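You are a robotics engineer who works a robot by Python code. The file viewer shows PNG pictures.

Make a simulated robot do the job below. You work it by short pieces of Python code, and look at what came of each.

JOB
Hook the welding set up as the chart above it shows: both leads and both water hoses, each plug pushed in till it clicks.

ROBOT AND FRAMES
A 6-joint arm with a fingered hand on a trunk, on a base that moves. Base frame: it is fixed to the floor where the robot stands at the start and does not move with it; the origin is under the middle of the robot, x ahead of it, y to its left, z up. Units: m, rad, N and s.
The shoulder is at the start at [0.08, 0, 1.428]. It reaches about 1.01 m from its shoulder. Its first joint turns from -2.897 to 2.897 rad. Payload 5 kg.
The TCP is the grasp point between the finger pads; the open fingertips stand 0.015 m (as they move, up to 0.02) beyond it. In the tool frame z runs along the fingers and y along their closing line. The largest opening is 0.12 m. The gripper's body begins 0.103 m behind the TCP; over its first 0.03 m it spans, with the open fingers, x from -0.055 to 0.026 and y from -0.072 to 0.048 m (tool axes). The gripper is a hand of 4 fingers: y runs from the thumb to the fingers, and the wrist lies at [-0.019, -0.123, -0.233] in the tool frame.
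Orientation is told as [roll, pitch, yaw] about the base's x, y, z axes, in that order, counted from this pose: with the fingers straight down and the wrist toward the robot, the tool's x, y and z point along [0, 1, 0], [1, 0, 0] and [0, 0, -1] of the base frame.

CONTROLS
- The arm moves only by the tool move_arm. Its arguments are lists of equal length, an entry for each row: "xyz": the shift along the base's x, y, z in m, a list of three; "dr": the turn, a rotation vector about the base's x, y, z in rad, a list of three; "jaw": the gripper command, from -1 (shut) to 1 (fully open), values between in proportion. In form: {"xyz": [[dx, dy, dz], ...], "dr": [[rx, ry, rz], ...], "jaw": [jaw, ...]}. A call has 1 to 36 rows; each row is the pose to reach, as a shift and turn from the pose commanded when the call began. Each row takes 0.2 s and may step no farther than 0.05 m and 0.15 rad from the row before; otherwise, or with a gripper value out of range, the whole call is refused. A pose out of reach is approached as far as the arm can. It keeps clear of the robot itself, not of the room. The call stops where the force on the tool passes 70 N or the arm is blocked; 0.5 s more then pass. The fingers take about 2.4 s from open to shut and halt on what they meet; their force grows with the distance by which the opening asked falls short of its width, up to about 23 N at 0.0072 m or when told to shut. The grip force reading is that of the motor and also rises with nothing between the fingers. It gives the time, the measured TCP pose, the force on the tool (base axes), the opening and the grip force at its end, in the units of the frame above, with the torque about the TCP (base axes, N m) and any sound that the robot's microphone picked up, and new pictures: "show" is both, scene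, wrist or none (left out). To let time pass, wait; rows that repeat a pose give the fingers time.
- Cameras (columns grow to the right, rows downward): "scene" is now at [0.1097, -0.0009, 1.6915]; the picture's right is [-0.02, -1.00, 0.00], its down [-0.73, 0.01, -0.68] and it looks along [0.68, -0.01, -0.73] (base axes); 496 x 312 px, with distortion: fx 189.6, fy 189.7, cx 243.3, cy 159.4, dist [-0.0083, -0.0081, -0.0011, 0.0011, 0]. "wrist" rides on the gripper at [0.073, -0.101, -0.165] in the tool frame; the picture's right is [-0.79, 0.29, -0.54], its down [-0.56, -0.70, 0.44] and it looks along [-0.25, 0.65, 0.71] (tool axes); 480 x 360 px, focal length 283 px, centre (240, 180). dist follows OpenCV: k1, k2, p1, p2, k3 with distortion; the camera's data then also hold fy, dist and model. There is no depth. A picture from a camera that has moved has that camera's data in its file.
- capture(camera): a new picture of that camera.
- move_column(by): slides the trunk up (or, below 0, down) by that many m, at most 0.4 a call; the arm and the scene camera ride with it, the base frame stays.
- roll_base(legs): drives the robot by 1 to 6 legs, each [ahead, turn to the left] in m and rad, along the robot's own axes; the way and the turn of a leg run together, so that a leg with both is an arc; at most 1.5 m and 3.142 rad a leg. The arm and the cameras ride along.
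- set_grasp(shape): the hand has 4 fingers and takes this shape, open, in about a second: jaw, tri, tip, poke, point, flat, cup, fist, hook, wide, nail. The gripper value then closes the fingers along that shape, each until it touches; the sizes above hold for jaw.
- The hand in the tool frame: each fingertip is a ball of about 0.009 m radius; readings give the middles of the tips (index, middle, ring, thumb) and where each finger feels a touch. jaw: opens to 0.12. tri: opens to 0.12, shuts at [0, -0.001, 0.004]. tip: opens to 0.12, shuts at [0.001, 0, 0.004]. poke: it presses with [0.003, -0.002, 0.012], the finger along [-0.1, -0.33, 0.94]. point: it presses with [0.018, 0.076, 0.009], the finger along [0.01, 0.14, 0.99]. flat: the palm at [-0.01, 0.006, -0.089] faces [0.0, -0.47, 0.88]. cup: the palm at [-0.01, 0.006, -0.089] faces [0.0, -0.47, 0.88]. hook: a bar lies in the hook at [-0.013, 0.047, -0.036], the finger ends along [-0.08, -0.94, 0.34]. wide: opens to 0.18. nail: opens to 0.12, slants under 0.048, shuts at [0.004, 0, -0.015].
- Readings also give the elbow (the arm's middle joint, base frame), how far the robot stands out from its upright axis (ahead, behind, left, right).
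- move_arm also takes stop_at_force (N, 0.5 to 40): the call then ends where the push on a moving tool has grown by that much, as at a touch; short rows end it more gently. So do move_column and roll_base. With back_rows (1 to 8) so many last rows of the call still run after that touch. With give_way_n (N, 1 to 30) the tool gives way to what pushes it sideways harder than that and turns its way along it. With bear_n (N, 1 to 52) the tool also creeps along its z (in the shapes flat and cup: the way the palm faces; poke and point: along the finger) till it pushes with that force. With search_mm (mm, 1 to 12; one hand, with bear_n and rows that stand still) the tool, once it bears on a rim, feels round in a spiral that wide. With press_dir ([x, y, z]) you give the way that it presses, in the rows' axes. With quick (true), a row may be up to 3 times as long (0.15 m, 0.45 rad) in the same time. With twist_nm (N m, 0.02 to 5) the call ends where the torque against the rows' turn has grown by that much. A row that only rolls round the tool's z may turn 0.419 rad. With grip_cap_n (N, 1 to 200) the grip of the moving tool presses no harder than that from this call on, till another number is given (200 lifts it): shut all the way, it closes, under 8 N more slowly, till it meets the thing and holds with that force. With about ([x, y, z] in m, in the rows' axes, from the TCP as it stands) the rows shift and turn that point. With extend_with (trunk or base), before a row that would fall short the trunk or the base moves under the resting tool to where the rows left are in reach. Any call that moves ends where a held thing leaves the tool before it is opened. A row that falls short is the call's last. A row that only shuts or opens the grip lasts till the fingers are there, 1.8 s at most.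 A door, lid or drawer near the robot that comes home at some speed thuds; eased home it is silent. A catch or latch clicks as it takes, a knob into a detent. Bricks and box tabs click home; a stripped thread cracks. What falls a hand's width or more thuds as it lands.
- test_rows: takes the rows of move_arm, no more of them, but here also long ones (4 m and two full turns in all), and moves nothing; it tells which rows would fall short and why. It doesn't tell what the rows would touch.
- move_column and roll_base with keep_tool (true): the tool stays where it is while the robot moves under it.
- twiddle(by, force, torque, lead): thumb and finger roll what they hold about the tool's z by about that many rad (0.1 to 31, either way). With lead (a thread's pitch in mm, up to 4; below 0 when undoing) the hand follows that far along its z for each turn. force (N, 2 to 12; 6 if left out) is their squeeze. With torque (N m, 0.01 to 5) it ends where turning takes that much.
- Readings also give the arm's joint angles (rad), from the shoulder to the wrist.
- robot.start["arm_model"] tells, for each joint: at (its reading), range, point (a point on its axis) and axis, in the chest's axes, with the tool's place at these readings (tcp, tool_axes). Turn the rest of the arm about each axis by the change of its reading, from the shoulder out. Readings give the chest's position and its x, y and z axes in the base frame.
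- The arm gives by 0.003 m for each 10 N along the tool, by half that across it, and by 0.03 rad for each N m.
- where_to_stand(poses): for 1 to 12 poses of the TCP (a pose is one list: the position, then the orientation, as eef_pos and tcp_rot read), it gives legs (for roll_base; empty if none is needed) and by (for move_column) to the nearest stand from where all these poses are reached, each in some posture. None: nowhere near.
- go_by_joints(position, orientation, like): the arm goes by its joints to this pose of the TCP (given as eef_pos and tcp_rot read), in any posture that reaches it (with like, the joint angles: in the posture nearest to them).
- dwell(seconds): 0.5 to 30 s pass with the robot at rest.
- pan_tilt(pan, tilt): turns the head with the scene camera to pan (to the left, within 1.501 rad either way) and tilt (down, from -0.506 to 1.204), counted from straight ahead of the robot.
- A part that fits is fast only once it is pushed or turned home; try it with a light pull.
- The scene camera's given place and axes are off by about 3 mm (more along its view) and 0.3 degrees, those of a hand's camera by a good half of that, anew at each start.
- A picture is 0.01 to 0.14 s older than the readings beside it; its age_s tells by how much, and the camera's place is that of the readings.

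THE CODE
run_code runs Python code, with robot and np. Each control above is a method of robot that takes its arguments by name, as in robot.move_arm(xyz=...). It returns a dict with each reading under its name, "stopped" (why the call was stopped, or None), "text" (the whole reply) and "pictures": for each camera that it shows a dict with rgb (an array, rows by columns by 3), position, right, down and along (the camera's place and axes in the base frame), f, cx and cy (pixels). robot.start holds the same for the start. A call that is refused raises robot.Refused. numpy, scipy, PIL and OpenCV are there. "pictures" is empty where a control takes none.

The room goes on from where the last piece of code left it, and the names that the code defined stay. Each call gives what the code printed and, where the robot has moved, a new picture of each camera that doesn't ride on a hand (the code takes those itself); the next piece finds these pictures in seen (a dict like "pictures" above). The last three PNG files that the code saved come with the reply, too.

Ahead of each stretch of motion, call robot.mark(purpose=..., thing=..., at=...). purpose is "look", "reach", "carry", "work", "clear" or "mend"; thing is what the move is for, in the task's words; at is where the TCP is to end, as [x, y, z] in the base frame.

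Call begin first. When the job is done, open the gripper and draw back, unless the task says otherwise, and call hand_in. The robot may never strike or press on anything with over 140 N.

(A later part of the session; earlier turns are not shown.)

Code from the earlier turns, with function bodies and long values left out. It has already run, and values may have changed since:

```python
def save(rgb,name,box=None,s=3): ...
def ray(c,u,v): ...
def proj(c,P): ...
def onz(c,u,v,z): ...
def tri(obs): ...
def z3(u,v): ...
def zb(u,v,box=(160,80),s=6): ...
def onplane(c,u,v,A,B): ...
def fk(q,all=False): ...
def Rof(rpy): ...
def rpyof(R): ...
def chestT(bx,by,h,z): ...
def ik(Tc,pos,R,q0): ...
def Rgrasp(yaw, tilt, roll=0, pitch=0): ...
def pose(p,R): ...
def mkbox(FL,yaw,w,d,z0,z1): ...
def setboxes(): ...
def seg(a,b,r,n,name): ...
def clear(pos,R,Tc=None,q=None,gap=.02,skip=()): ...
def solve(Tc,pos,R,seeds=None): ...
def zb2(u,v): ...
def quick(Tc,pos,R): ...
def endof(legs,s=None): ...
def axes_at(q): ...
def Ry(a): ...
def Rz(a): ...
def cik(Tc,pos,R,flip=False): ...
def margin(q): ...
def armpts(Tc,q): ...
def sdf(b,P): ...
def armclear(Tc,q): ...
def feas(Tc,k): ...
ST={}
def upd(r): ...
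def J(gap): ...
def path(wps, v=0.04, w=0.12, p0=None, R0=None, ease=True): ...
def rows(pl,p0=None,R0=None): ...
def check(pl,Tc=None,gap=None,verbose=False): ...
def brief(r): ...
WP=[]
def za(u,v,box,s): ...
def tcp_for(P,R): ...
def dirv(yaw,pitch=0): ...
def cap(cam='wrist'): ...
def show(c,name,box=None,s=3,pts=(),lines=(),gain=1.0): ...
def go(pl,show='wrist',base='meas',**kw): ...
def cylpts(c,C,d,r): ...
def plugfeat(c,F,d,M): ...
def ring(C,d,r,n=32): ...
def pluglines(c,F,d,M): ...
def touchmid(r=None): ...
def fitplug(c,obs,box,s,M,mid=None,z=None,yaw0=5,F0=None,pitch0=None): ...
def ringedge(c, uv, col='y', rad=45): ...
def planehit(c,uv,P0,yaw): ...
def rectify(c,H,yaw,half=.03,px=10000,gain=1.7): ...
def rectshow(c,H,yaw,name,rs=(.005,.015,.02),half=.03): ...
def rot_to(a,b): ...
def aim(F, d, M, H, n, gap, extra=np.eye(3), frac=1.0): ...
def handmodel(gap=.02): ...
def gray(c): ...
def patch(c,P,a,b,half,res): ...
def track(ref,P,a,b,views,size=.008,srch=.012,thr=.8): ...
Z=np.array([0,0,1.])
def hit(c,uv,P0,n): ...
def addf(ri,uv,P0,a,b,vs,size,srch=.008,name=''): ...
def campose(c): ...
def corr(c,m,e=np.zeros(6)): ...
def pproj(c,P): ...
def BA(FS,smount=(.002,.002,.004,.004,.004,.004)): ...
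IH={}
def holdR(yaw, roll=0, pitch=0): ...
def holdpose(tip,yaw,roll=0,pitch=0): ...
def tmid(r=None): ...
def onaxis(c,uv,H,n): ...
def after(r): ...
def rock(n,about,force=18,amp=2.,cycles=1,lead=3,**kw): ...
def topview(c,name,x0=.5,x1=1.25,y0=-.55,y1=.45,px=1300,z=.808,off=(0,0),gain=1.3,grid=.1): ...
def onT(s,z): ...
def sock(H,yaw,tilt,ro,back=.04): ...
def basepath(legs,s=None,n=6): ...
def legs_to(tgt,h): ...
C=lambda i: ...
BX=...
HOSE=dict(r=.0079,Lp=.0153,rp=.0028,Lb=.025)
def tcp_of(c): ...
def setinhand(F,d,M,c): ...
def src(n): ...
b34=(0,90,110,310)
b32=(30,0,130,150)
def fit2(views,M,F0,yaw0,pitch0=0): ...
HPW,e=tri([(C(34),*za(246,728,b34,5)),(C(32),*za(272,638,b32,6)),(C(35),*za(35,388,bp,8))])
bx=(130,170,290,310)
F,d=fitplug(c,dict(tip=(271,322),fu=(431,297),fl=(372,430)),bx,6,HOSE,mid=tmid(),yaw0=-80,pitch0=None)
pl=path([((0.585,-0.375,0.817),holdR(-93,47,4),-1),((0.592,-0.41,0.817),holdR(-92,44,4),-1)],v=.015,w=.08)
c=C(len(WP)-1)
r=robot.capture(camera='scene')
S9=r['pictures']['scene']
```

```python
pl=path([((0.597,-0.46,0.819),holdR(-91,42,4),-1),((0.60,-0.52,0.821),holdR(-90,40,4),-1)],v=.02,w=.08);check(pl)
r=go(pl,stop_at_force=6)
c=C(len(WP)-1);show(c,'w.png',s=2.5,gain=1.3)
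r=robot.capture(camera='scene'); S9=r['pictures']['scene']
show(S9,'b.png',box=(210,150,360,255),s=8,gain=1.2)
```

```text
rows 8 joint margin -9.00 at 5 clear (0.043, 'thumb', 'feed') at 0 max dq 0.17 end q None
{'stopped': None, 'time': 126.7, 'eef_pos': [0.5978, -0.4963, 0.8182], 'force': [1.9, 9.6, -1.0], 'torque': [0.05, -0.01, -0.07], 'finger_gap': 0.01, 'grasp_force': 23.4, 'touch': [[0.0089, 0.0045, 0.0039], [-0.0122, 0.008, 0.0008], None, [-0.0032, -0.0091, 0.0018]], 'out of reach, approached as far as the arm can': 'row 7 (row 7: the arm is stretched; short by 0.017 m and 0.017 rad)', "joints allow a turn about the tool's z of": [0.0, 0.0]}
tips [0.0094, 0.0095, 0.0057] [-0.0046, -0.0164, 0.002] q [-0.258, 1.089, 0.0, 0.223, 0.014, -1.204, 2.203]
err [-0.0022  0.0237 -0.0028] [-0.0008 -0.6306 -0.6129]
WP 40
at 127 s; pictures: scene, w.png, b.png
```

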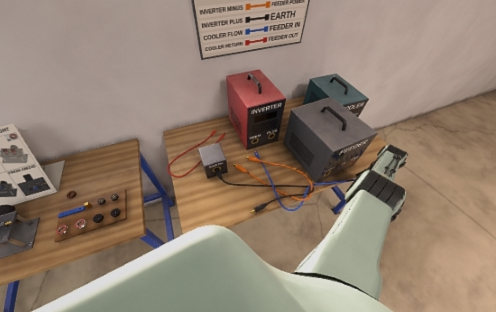

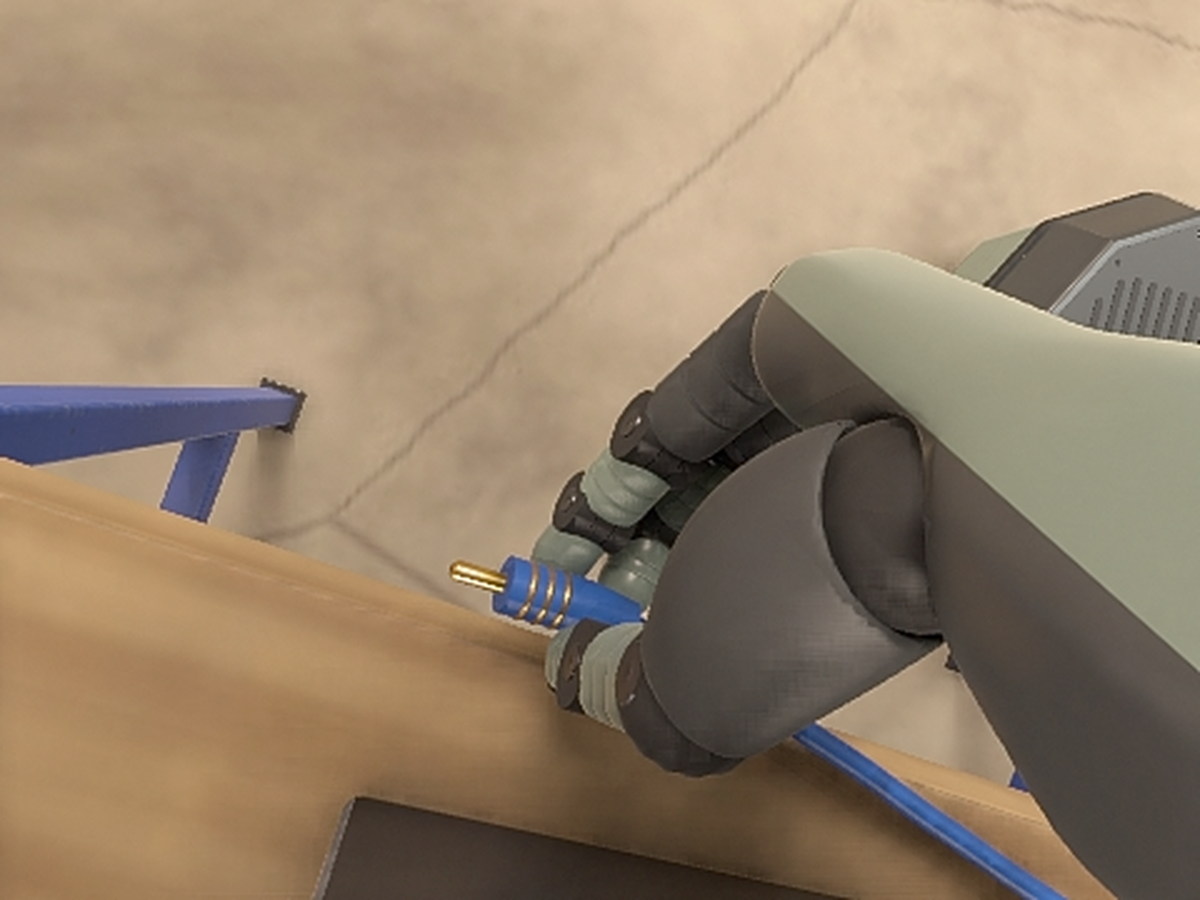

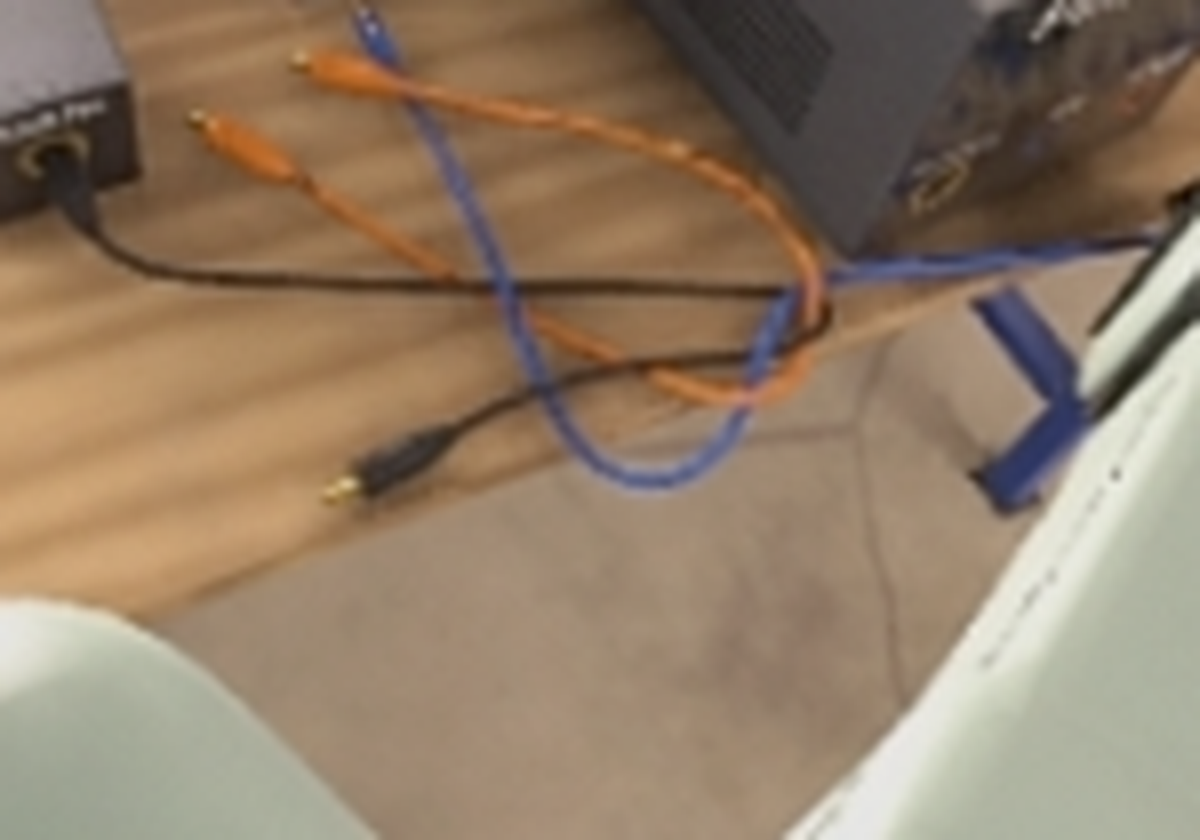

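```python
c=C(40);bx=(170,210,270,270)
show(c,'a.png',box=bx,s=12,gain=1.2)
show(C(39),'b.png',box=(0,310,220,360),s=6,gain=1.3)
show(C(38),'c.png',box=(20,310,280,360),s=5,gain=1.3)
print(ST['r']['fingertips'])
```

```text
[[0.0094, 0.0095, 0.0057], [-0.0108, 0.012, 0.0018], [-0.0326, -0.006, -0.0781], [-0.0046, -0.0164, 0.002]]
at 127 s; pictures: a.png, b.png, c.png
```

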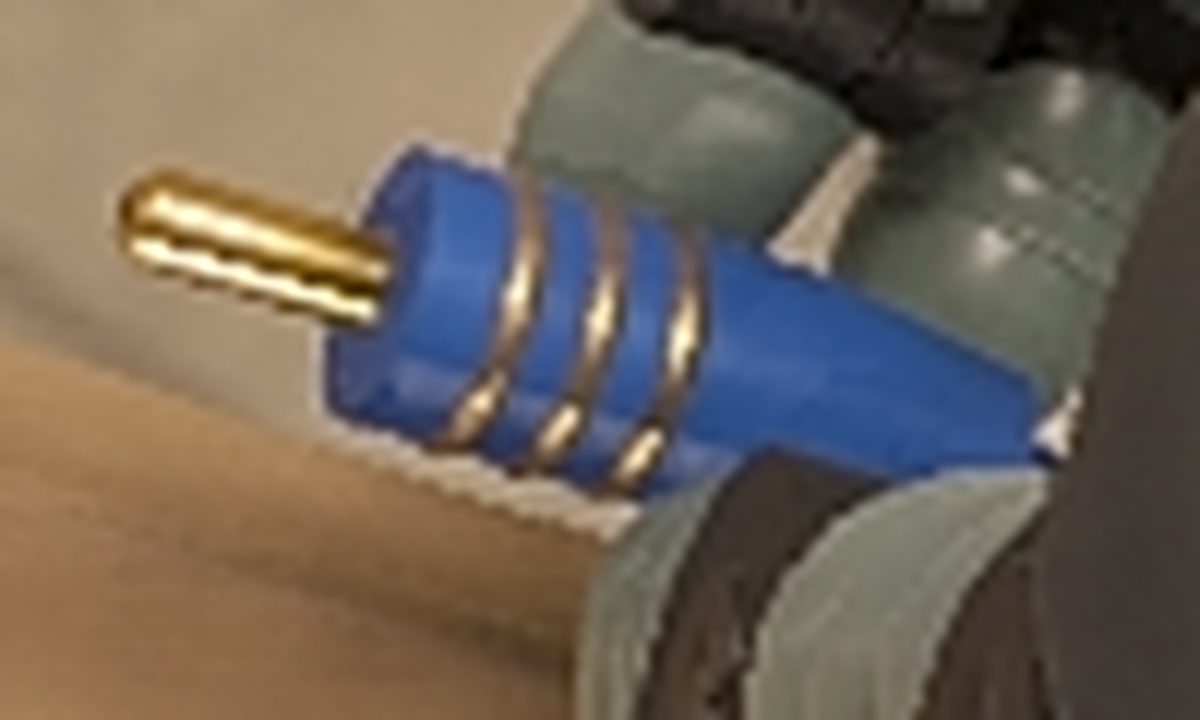

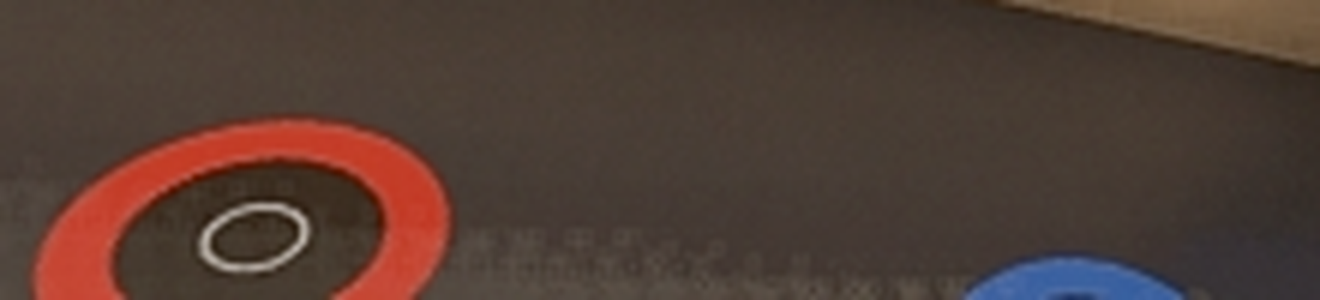

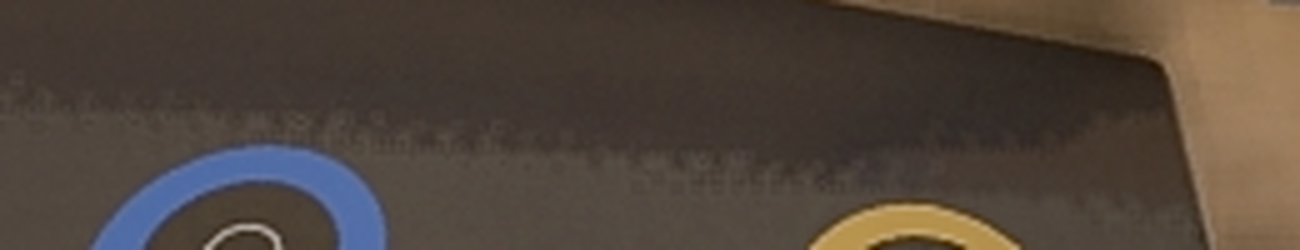

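```python
c=C(40)
F,d=fitplug(c,dict(tip=(118,208),fu=(421,147),fl=(335,410),fm=(418,292)),bx,12,HOSE,mid=tmid(),yaw0=-80)
setinhand(F,d,HOSE,c)
show(c,'a.png',box=bx,s=12,gain=1.2,lines=pluglines(c,F,d,HOSE))
fr,e=tri([(C(39),*za(60,704,(0,0),2.5)),(C(40),*za(355,796,(0,0),2.5))]);print('right corner',fr,e,onz(C(39),*za(60,704,(0,0),2.5),.802),onz(C(40),*za(355,796,(0,0),2.5),.802))
print('left corner',onz(C(38),*za(1160,60,(20,310),5),.802))
for yw in (8.4,8.8,9.2):
    print(yw,'OUT',planehit(C(39),za(254,238,(0,310),6),HPW,yw))
print('IN',tri([(C(34),*za(20,172,b34,5)),(C(32),*za(147,75,b32,6)),(C(38),*za(243,252,(20,310),5))]))
HI=planehit(C(38),za(243,252,(20,310),5),HPW,8.8);HO=planehit(C(39),za(254,238,(0,310),6),HPW,8.8);print(HI,HO)
rectshow(C(38),HI,8.8,'b.png',rs=(.003,.0105,.0155),half=.025);rectshow(C(39),HO,8.8,'c.png',rs=(.003,.0105,.0155),half=.025)
```

```text
F [ 0.6038 -0.5197  0.8229] yaw -84.2 pitch 11.6 sd [0.0004 0.0004 0.0015 1.1446 2.8114] res [ 1.4  0.2 -0.9 -1.2 -0.1  1.2 -0.3 -0.6 -0.8 -0.1 -0.3]
pinch behind front 0.0262
in hand F [ 0.0268 -0.01    0.0024] d [ 0.9614 -0.2667  0.0683] tilt 4.1 skew 15.5
right corner [ 0.685  -0.5279  0.8025] [0.0003, 0.0003] [ 0.6857 -0.5281  0.802 ] [ 0.6849 -0.5279  0.802 ]
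left corner [ 0.6472 -0.286   0.802 ]
8.4 OUT [ 0.6747 -0.4862  0.8628]
8.8 OUT [ 0.6759 -0.4864  0.8616]
9.2 OUT [ 0.677  -0.4867  0.8603]
IN (array([ 0.6637, -0.412 ,  0.8603]), [0.0008, 0.0006, 0.0003])
[ 0.6644 -0.4123  0.8598] [ 0.6759 -0.4864  0.8616]
at 127 s; pictures: a.png, b.png, c.png
```

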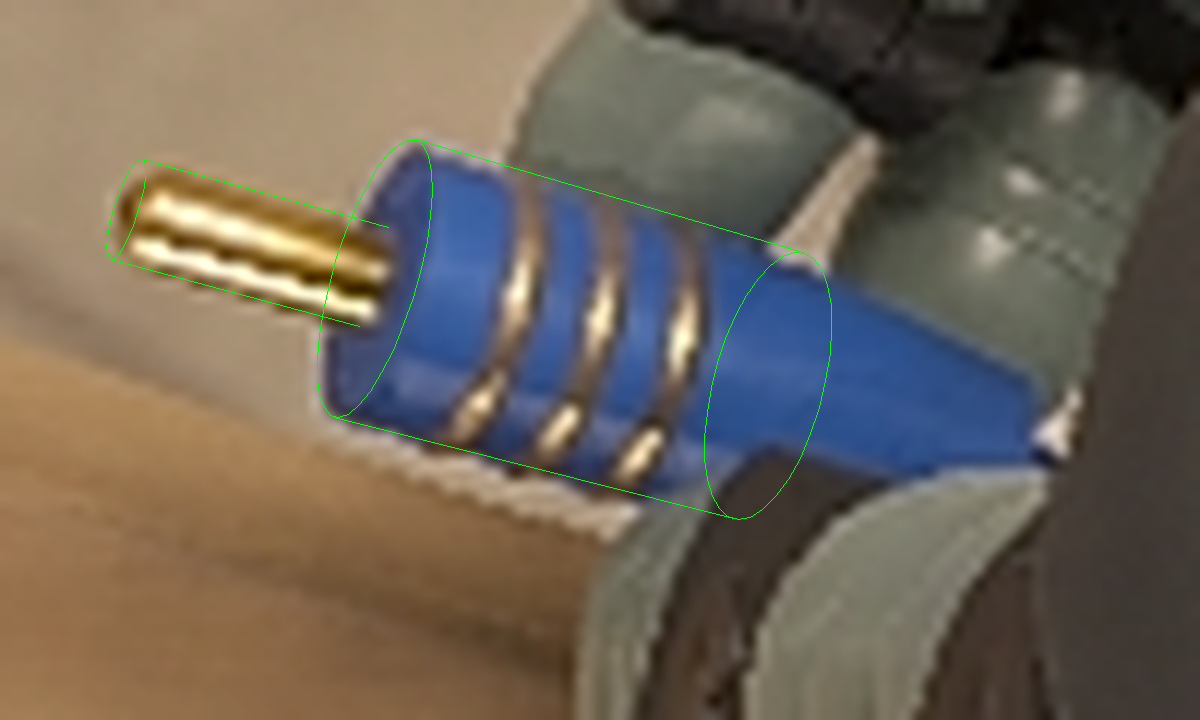

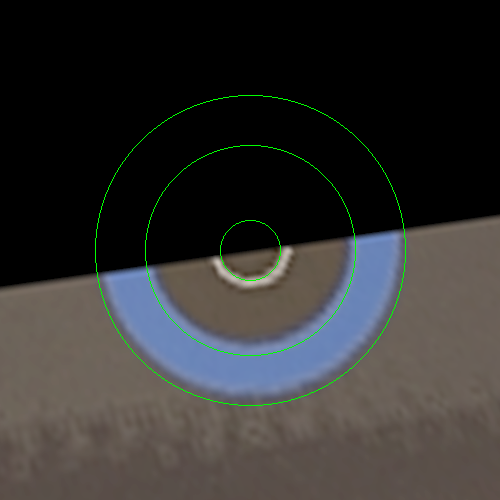

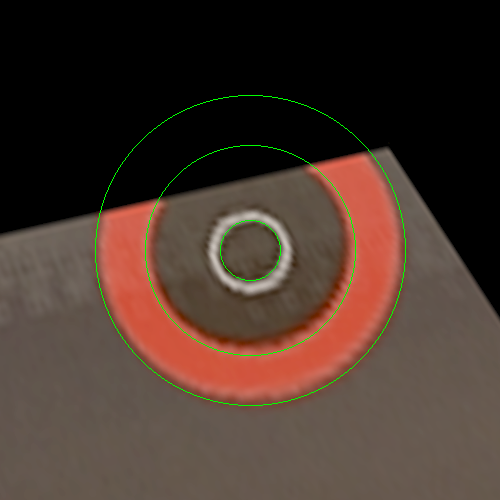

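```python
HI=np.array([.6642,-.4124,.8602]);HO=np.array([.676,-.4865,.8608]);YF=8.85
BX['feed']=((0.6473,-0.2853),YF,.2455,.3,.238);BOX=setboxes()
Tc=ST['Tc'];d0=IH['d'].copy()
for sk in (15.5,5):
    IH['d']=np.array([np.cos(np.radians(sk)),-np.sin(np.radians(sk)),.07]);IH['d']/=np.linalg.norm(IH['d'])
    for ro in (-55,-45,-35,-25,30,45,60,75):
        o=[]
        for g in (.03,-.0146-.008):
            p,R=holdpose(HI-dirv(YF)*g,YF,ro);q=cik(Tc,p,R);o+=[round(margin(q),2),clear(p,R,Tc,q)]
        print(sk,ro,o)
IH['d']=d0
```

```text
15.5 -55 [1.0, [(0.04, 'cam', 'feed'), (0.046, 'wrist', 'table')], 0.95, [(-0.009, 'thumb', 'feed'), (0.033, 'wrist', 'table')]]
15.5 -45 [1.22, [(0.031, 'cam', 'feed'), (0.087, 'wrist', 'table')], 1.19, [(-0.009, 'thumb', 'feed'), (0.077, 'wrist', 'table')]]
15.5 -35 [1.14, [(0.017, 'cam', 'feed'), (0.11, 'curl', 'table')], 1.12, [(-0.009, 'thumb', 'feed'), (0.09, 'curl', 'table')]]
15.5 -25 [1.02, [(-0.003, 'cam', 'feed'), (0.11, 'knuck', 'table')], 1.0, [(-0.009, 'thumb', 'feed'), (0.098, 'curl', 'table')]]
15.5 30 [0.43, [(-0.007, 'cam', 'feed'), (0.037, 'cam', 'feed_h')], -9, [(-0.01, 'cam', 'feed_h'), (-0.009, 'thumb', 'feed')]]
15.5 45 [-9, [(-0.018, 'cam', 'feed'), (0.052, 'knuck', 'table')], -9, [(-0.018, 'cam', 'feed'), (0.038, 'cam', 'feed_h')]]
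15.5 60 [-9, [(-0.03, 'cam', 'feed'), (0.039, 'knuck', 'table')], -9, [(-0.03, 'cam', 'feed'), (0.025, 'knuck', 'table')]]
15.5 75 [-9, [(0.008, 'cam', 'feed'), (0.029, 'knuck', 'table')], -9, [(-0.009, 'thumb', 'feed'), (0.011, 'knuck', 'table')]]
5 -55 [1.11, [(0.046, 'cam', 'feed'), (0.06, 'cam', 'table')], 1.09, [(-0.003, 'thumb', 'feed'), (0.039, 'wrist', 'table')]]
5 -45 [1.17, [(0.039, 'cam', 'feed'), (0.094, 'cam', 'table')], 1.24, [(-0.003, 'thumb', 'feed'), (0.083, 'wrist', 'table')]]
5 -35 [1.11, [(0.025, 'cam', 'feed'), (0.114, 'knuck', 'table')], 1.22, [(-0.003, 'thumb', 'feed'), (0.097, 'curl', 'table')]]
5 -25 [1.09, [(0.006, 'cam', 'feed'), (0.11, 'knuck', 'table')], 1.1, [(-0.003, 'thumb', 'feed'), (0.102, 'curl', 'table')]]
5 30 [0.47, [(-0.002, 'cam', 'feed'), (0.051, 'cam', 'feed_h')], -9, [(-0.003, 'thumb', 'feed'), (-0.001, 'cam', 'feed_h')]]
5 45 [-9, [(-0.011, 'cam', 'feed'), (0.045, 'knuck', 'table')], -9, [(-0.011, 'cam', 'feed'), (0.034, 'knuck', 'table')]]
5 60 [-9, [(-0.024, 'cam', 'feed'), (0.031, 'knuck', 'table')], -9, [(-0.033, 'cam', 'feed'), (0.017, 'knuck', 'table')]]
5 75 [-9, [(0.005, 'cam', 'feed'), (0.019, 'knuck', 'table')], -9, [(-0.003, 'thumb', 'feed'), (0.002, 'knuck', 'table')]]
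at 127 s; pictures: none, as the robot has not moved
```

```python
nF=dirv(YF)
pe,Re=holdpose(HI-nF*.078+Z*.002,YF+3,-38)
w=[((0.578,-0.465,0.828),holdR(-76,38,8),-1),((0.548,-0.435,0.848),holdR(-45,28,3),-1),((0.528,-0.425,0.86),holdR(-10,10,0),-1),((0.528,-0.428,0.863),holdR(8,-16,0),-1),(pe,Re,-1)]
pl=path(w,v=.025,w=.11);check(pl,verbose=True);print(pe)
```

```text
[ 0.592  -0.4867  0.821 ] [-0.26  0.98  0.    0.47  0.02 -1.36  2.16] [(0.057, 'thumb', 'feed'), (0.076, 'curl', 'table')]
[ 0.5809 -0.4689  0.8264] [-0.25  0.9   0.    0.65  0.02 -1.5   2.08] [(0.065, 'thumb', 'feed'), (0.091, 'curl', 'table')]
[ 0.5723 -0.4584  0.8315] [-0.25  0.88  0.    0.72  0.   -1.57  1.98] [(0.071, 'thumb', 'feed'), (0.103, 'curl', 'table')]
[ 0.5653 -0.4506  0.836 ] [-0.25  0.86  0.    0.77 -0.03 -1.62  1.88] [(0.076, 'thumb', 'feed'), (0.114, 'knuck', 'table')]
[ 0.5594 -0.4444  0.8401] [-0.25  0.85  0.    0.8  -0.07 -1.65  1.78] [(0.081, 'thumb', 'feed'), (0.119, 'knuck', 'table')]
[ 0.5543 -0.4396  0.8438] [-0.26  0.85  0.    0.82 -0.1  -1.68  1.68] [(0.071, 'cam', 'feed'), (0.123, 'knuck', 'table')]
[ 0.5497 -0.4361  0.8469] [-0.27  0.85  0.    0.83 -0.14 -1.69  1.58] [(0.06, 'cam', 'feed'), (0.126, 'knuck', 'table')]
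[ 0.5455 -0.4335  0.8495] [-0.28  0.83  0.    0.89 -0.18 -1.7   1.48] [(0.051, 'cam', 'feed'), (0.128, 'knuck', 'table')]
[ 0.5411 -0.4311  0.852 ] [-0.29  0.79  0.    0.97 -0.23 -1.7   1.38] [(0.042, 'cam', 'feed'), (0.122, 'cam', 'feed_h')]
[ 0.5368 -0.429   0.8542] [-0.3   0.75  0.    1.04 -0.27 -1.7   1.29] [(0.035, 'cam', 'feed'), (0.11, 'cam', 'feed_h')]
[ 0.533  -0.4272  0.8563] [-0.31  0.71  0.    1.11 -0.31 -1.68  1.2 ] [(0.029, 'cam', 'feed'), (0.101, 'cam', 'feed_h')]
[ 0.5301 -0.4259  0.858 ] [-0.32  0.68  0.    1.17 -0.34 -1.66  1.1 ] [(0.023, 'cam', 'feed'), (0.095, 'cam', 'feed_h')]
[ 0.5283 -0.4251  0.8593] [-0.33  0.64  0.    1.23 -0.37 -1.63  1.01] [(0.017, 'cam', 'feed'), (0.089, 'cam', 'feed_h')]
[ 0.528  -0.425   0.8603] [-0.34  0.6   0.    1.29 -0.39 -1.58  0.94] [(0.012, 'cam', 'feed'), (0.088, 'cam', 'feed_h')]
[ 0.528  -0.4253  0.8611] [-0.35  0.54  0.    1.37 -0.43 -1.51  0.9 ] [(0.011, 'cam', 'feed'), (0.094, 'cam', 'feed_h')]
[ 0.528  -0.4258  0.8617] [-0.36  0.48  0.    1.45 -0.45 -1.42  0.87] [(0.011, 'cam', 'feed'), (0.105, 'cam', 'feed_h')]
[ 0.528  -0.4265  0.8623] [-0.37  0.42  0.    1.5  -0.48 -1.32  0.84] [(0.014, 'cam', 'feed'), (0.119, 'cam', 'feed_h')]
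[ 0.528  -0.4274  0.8627] [-0.37  0.36  0.    1.55 -0.5  -1.21  0.82] [(0.018, 'cam', 'feed'), (0.136, 'cam', 'feed_h')]
[ 0.5282 -0.4283  0.8631] [-0.38  0.31  0.    1.58 -0.53 -1.09  0.82] [(0.024, 'cam', 'feed'), (0.139, 'knuck', 'table')]
[ 0.5312 -0.4299  0.8635] [-0.39  0.26  0.    1.59 -0.61 -0.97  0.88] [(0.03, 'cam', 'feed'), (0.139, 'knuck', 'table')]
[ 0.5368 -0.4319  0.8638] [-0.4   0.23  0.    1.57 -0.71 -0.84  0.99] [(0.035, 'cam', 'feed'), (0.138, 'knuck', 'table')]
[ 0.5425 -0.4339  0.864 ] [-0.41  0.21  0.    1.54 -0.84 -0.73  1.11] [(0.038, 'cam', 'feed'), (0.134, 'cam', 'table')]
[ 0.5452 -0.4349  0.8641] [-0.42  0.2   0.    1.52 -0.91 -0.69  1.18] [(0.04, 'cam', 'feed'), (0.127, 'cam', 'table')]
rows 23 joint margin 0.30 at 8 clear (0.011, 'cam', 'feed') at 14 max dq 0.18 end q [-0.42  0.2   0.    1.52 -0.91 -0.69  1.18]
[ 0.5452 -0.4349  0.8641]
at 127 s; pictures: none, as the robot has not moved
```

```python
w=[((0.578,-0.465,0.828),holdR(-76,38,8),-1),((0.546,-0.433,0.848),holdR(-45,28,3),-1),((0.521,-0.42,0.86),holdR(-10,10,0),-1),((0.523,-0.425,0.863),holdR(8,-16,0),-1),(pe,Re,-1)]
pl=path(w,v=.025,w=.11);check(pl)
r=go(pl[:12])
c=C(len(WP)-1);show(c,'w.png',s=2.5,gain=1.3)
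r=robot.capture(camera='scene'); S9=r['pictures']['scene']
show(S9,'b.png',box=(210,150,360,255),s=8,gain=1.2)
```

```text
rows 23 joint margin 0.29 at 8 clear (0.017, 'cam', 'feed') at 14 max dq 0.18 end q [-0.42  0.2   0.    1.52 -0.91 -0.69  1.18]
{'stopped': None, 'time': 130.2, 'eef_pos': [0.5233, -0.4253, 0.8606], 'force': [0.3, 1.7, -1.0], 'torque': [0.04, -0.02, -0.13], 'finger_gap': 0.0052, 'grasp_force': 22.6, 'touch': [[0.0106, 0.0066, -0.0006], [-0.0103, 0.005, 0.0058], None, [-0.0008, -0.0091, 0.0035]], "joints allow a turn about the tool's z of": [0.698, -2.269]}
tips [0.0121, 0.0105, 0.0067] [-0.0026, -0.0149, 0.0024] q [-0.309, 0.661, 0.0, 1.215, -0.332, -1.679, 1.08]
err [-0.0004 -0.0041  0.0026] [ 0.2507 -0.2764  0.2954]
WP 41
at 130 s; pictures: scene, w.png, b.png
```

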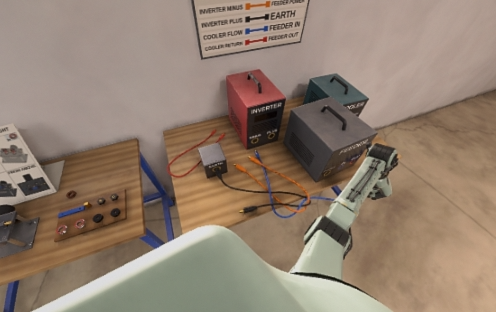

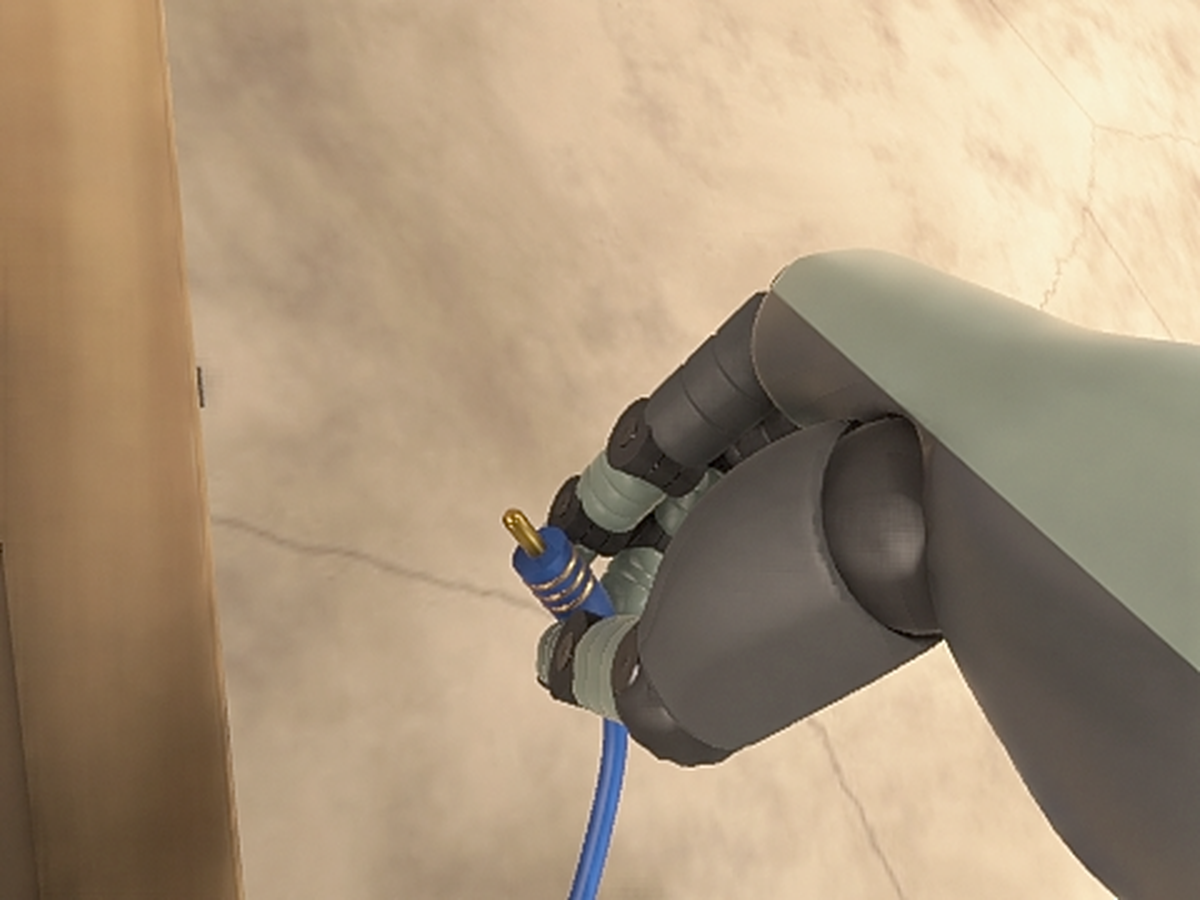

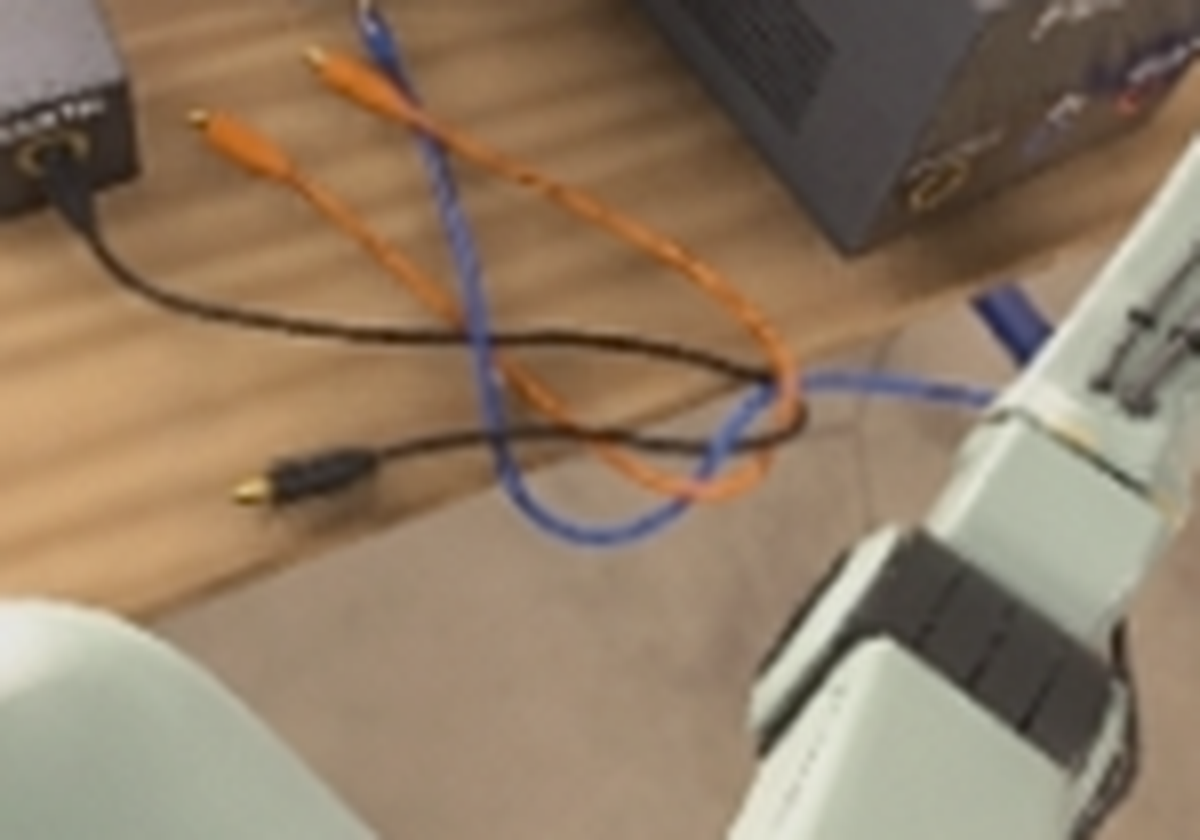

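```python
c=C(41);bx=(180,190,270,270)
show(c,'a.png',box=bx,s=10,gain=1.2)
r=robot.capture(camera='scene'); S9=r['pictures']['scene']
topview(S9,'t.png',x0=0.42,x1=1.02,y0=-0.55,y1=0.25,px=1600)
```

```text
at 130 s; pictures: a.png, t.png
```

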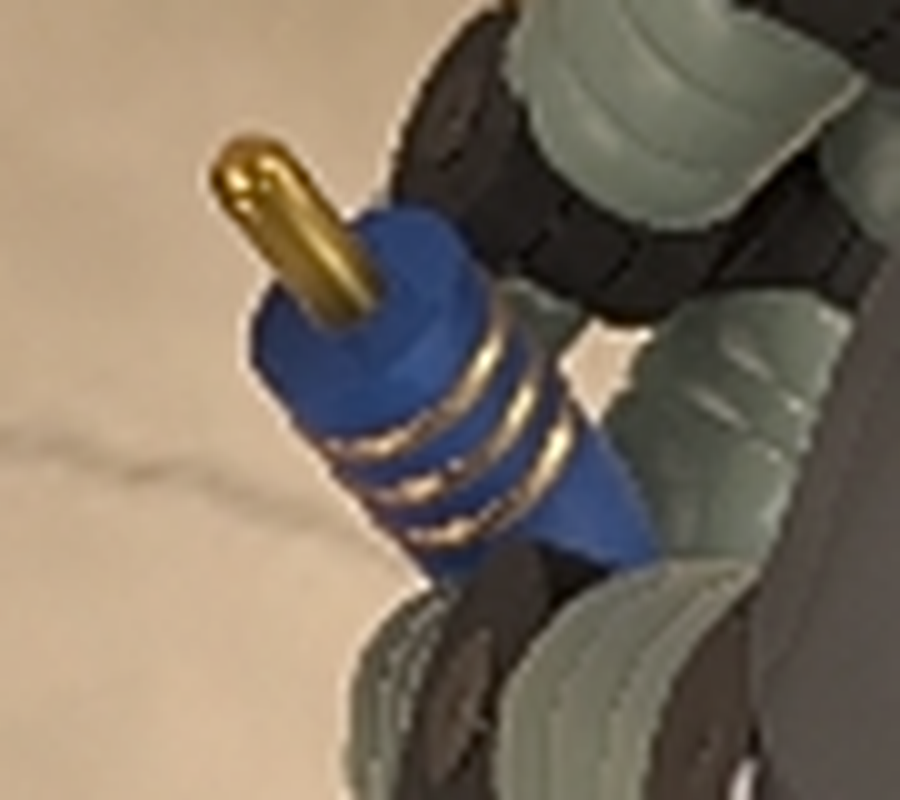

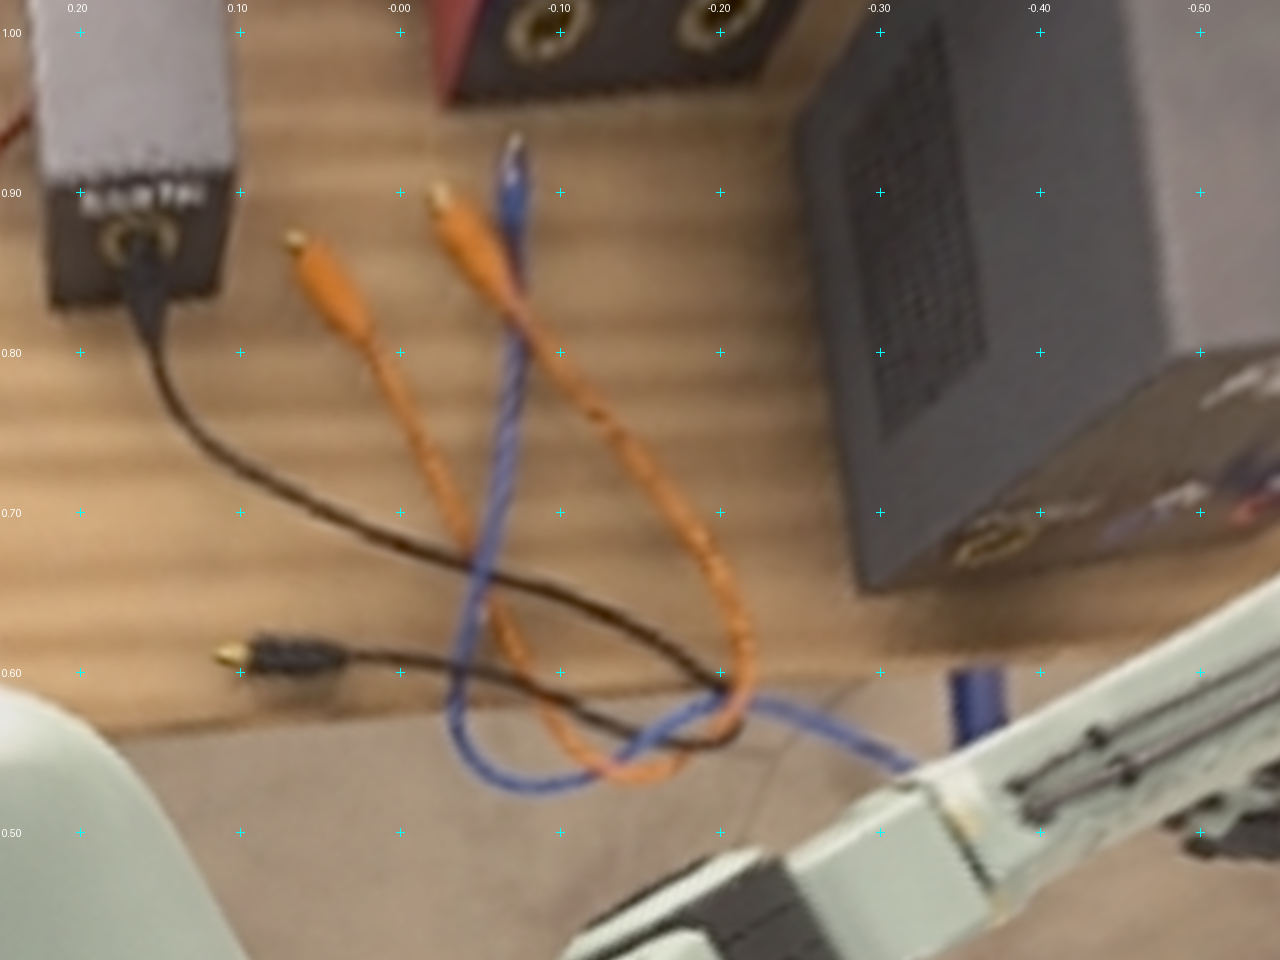

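```python
F,d=fitplug(c,dict(tip=(235,160),fu=(440,222),fl=(258,360),fm=(385,368)),bx,10,HOSE,mid=tmid(),yaw0=-55,pitch0=(25,20))
setinhand(F,d,HOSE,c)
Rl=Rgrasp(-72,0,25)
pl=path([((0.575,-0.435,0.852),Rgrasp(-58,2,24),-1),((0.622,-0.437,0.835),Rl,-1),((0.632,-0.436,0.824),Rl,-1)],v=.025,w=.11);check(pl)
print('plug then',pl[-1][0]+Rl@IH['F'],Rl@IH['d'])
```

```text
F [ 0.544  -0.4374  0.8721] yaw -40.3 pitch 32.9 sd [0.0009 0.0002 0.0021 1.6112 2.5707] res [-0.  -0.8  0.2 -0.5 -1.3  2.7  2.2 -2.1 -2.1 -1.1  1.4  0.4]
pinch behind front 0.0279
in hand F [ 0.0262 -0.0035 -0.0106] d [ 0.8529 -0.0571 -0.519 ] tilt -31.3 skew 3.3
rows 9 joint margin -9.00 at 7 clear (-0.024, 'cam', 'feed') at 8 max dq 0.27 end q None
plug then [ 0.6389 -0.4613  0.8351] [ 0.1042 -0.8629  0.4945]
at 130 s; pictures: none, as the robot has not moved
```

```python
for yw in (-72,-85):
  for t in (0,8):
    for ro in (30,40,50,60):
        R=Rgrasp(yw,t,ro);p=np.array([.631,-.43,.824]);q=cik(ST['Tc'],p,R)
        print(yw,t,ro,round(margin(q),2),clear(p,R,ST['Tc'],q,gap=.03),(p+R@IH['F']).round(3),(R@IH['d']).round(2))
```

```text
-72 0 30 -9 [(-0.007, 'cam', 'feed'), (0.049, 'knuck', 'table')] [ 0.637 -0.456  0.835] [ 0.06 -0.88  0.48]
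-72 0 40 0.44 [(0.006, 'thumb', 'feed'), (0.044, 'knuck', 'table')] [ 0.635 -0.456  0.834] [-0.01 -0.9   0.43]
-72 0 50 0.49 [(0.008, 'thumb', 'feed'), (0.04, 'knuck', 'table')] [ 0.634 -0.457  0.833] [-0.08 -0.92  0.38]
-72 0 60 0.43 [(0.011, 'thumb', 'feed'), (0.035, 'knuck', 'table')] [ 0.632 -0.457  0.832] [-0.14 -0.94  0.31]
-72 8 30 0.49 [(0.002, 'cam', 'feed'), (0.051, 'knuck', 'table')] [ 0.635 -0.454  0.838] [-0.02 -0.82  0.58]
-72 8 40 0.5 [(0.006, 'thumb', 'feed'), (0.046, 'knuck', 'table')] [ 0.632 -0.455  0.837] [-0.11 -0.85  0.52]
-72 8 50 0.54 [(0.008, 'thumb', 'feed'), (0.042, 'knuck', 'table')] [ 0.63  -0.456  0.836] [-0.19 -0.87  0.45]
-72 8 60 0.59 [(0.011, 'thumb', 'feed'), (0.038, 'knuck', 'table')] [ 0.629 -0.456  0.834] [-0.26 -0.9   0.37]
-85 0 30 -9 [(0.003, 'thumb', 'feed'), (0.051, 'curl', 'table')] [ 0.631 -0.456  0.835] [-0.13 -0.87  0.48]
-85 0 40 0.49 [(0.005, 'thumb', 'feed'), (0.047, 'curl', 'table')] [ 0.629 -0.456  0.834] [-0.21 -0.87  0.43]
-85 0 50 0.51 [(0.008, 'thumb', 'feed'), (0.043, 'curl', 'table')] [ 0.627 -0.457  0.833] [-0.29 -0.88  0.38]
-85 0 60 0.56 [(0.011, 'thumb', 'feed'), (0.038, 'curl', 'table')] [ 0.626 -0.457  0.832] [-0.34 -0.89  0.31]
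-85 8 30 0.46 [(0.002, 'wrist', 'feed'), (0.046, 'curl', 'table')] [ 0.629 -0.455  0.838] [-0.2  -0.79  0.58]
-85 8 40 0.48 [(0.005, 'thumb', 'feed'), (0.042, 'curl', 'table')] [ 0.627 -0.455  0.837] [-0.29 -0.8   0.52]
-85 8 50 0.52 [(0.008, 'thumb', 'feed'), (0.038, 'curl', 'table')] [ 0.625 -0.455  0.836] [-0.38 -0.81  0.45]
-85 8 60 0.59 [(0.011, 'thumb', 'feed'), (0.033, 'curl', 'table')] [ 0.623 -0.455  0.834] [-0.45 -0.81  0.37]
at 130 s; pictures: none, as the robot has not moved
```

```python
robot.mark(purpose='mend',thing='blue hose plug: lay it on the table till the hose is freed',at=[0.633,-0.427,0.826])
Rl=Rgrasp(-70,0,47)
pl=path([((0.57,-0.43,0.852),Rgrasp(-58,2,36),-1),((0.62,-0.428,0.837),Rl,-1),((0.633,-0.427,0.826),Rl,-1)],v=.025,w=.11);check(pl)
r=go(pl)
c=C(len(WP)-1);show(c,'w.png',s=2.5,gain=1.3)
```

```text
rows 10 joint margin 0.30 at 2 clear (0.008, 'thumb', 'feed') at 9 max dq 0.11 end q [-0.27  0.96  0.    0.52  0.17 -1.45  1.7 ]
{'stopped': None, 'time': 132.7, 'eef_pos': [0.6338, -0.4258, 0.8266], 'force': [-0.1, 0.6, -1.0], 'torque': [0.06, 0.04, 0.04], 'finger_gap': 0.0053, 'grasp_force': 23.2, 'touch': [[0.0091, 0.0046, 0.0016], [-0.0116, 0.0063, 0.0071], None, [-0.0014, -0.0098, 0.0025]], "joints allow a turn about the tool's z of": [0.0, -2.094]}
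tips [0.0127, 0.0093, 0.0059] [-0.0043, -0.0146, 0.0031] q [-0.269, 0.951, 0.0, 0.529, 0.175, -1.457, 1.696]
err [0.0008 0.0012 0.0006] [0.1605 0.0159 0.0833]
WP 42
at 133 s; pictures: scene, w.png
```

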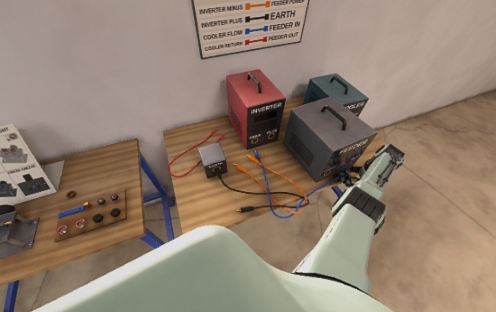

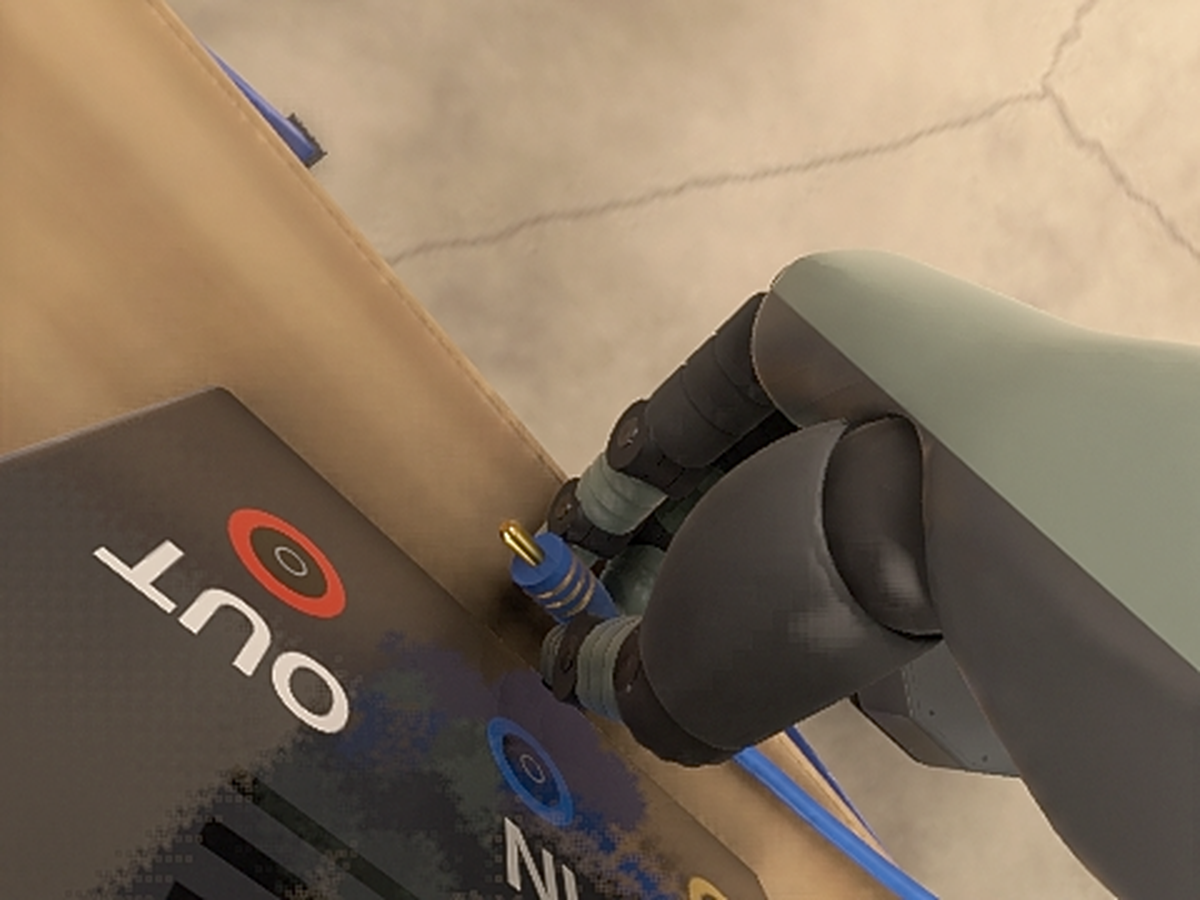

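```python
robot.mark(purpose='clear',thing='blue hose plug',at=[0.56,-0.38,0.92])
p0=ST['cp'].copy()
pl=[(p0+[.002,0,0],Rl,J(.010)),(p0+[.002,0,.001],Rl,J(.016)),(p0+[.001,0,.003],Rl,J(.022)),(p0+[0,0,.005],Rl,J(.028)),(p0+[-.002,0,.008],Rl,J(.03))]
ST['jaw']=J(.03)
pl+=path([(p0+[-.02,0,.035],Rl,J(.032)),((0.565,-0.36,0.93),Rgrasp(-55,5,38),J(.036))],v=.035,p0=pl[-1][0],R0=Rl);check(pl)
r=go(pl,base='cmd')
c=C(len(WP)-1);show(c,'w.png',s=2.5,gain=1.3)
r=robot.capture(camera='scene'); S9=r['pictures']['scene']
topview(S9,'t.png',x0=0.42,x1=1.02,y0=-0.55,y1=0.25,px=1600)
```

```text
rows 11 joint margin -0.01 at 10 clear (0.006, 'thumb', 'feed') at 0 max dq 0.20 end q [-0.28  0.66  0.    1.42  0.03 -2.02  1.53]
{'stopped': None, 'time': 135.8, 'eef_pos': [0.5657, -0.3617, 0.9282], 'force': [-0.2, -0.1, -0.8], 'torque': [0.01, 0.05, 0.01], 'finger_gap': 0.0352, 'grasp_force': 0.1, 'out of reach, approached as far as the arm can': 'row 11 (row 11: joint 5 at its end (1 is at the shoulder); short by 0.003 m and 0.0 rad)', "joints allow a turn about the tool's z of": [0.0, -2.967]}
tips [0.0104, 0.0268, 0.0057] [0.0003, -0.0271, 0.0031] q [-0.278, 0.665, 0.0, 1.417, 0.023, -2.014, 1.532]
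err [ 0.0007 -0.0017 -0.0018] [-0.0674  0.0386 -0.1561]
WP 43
at 136 s; pictures: scene, w.png, t.png
```

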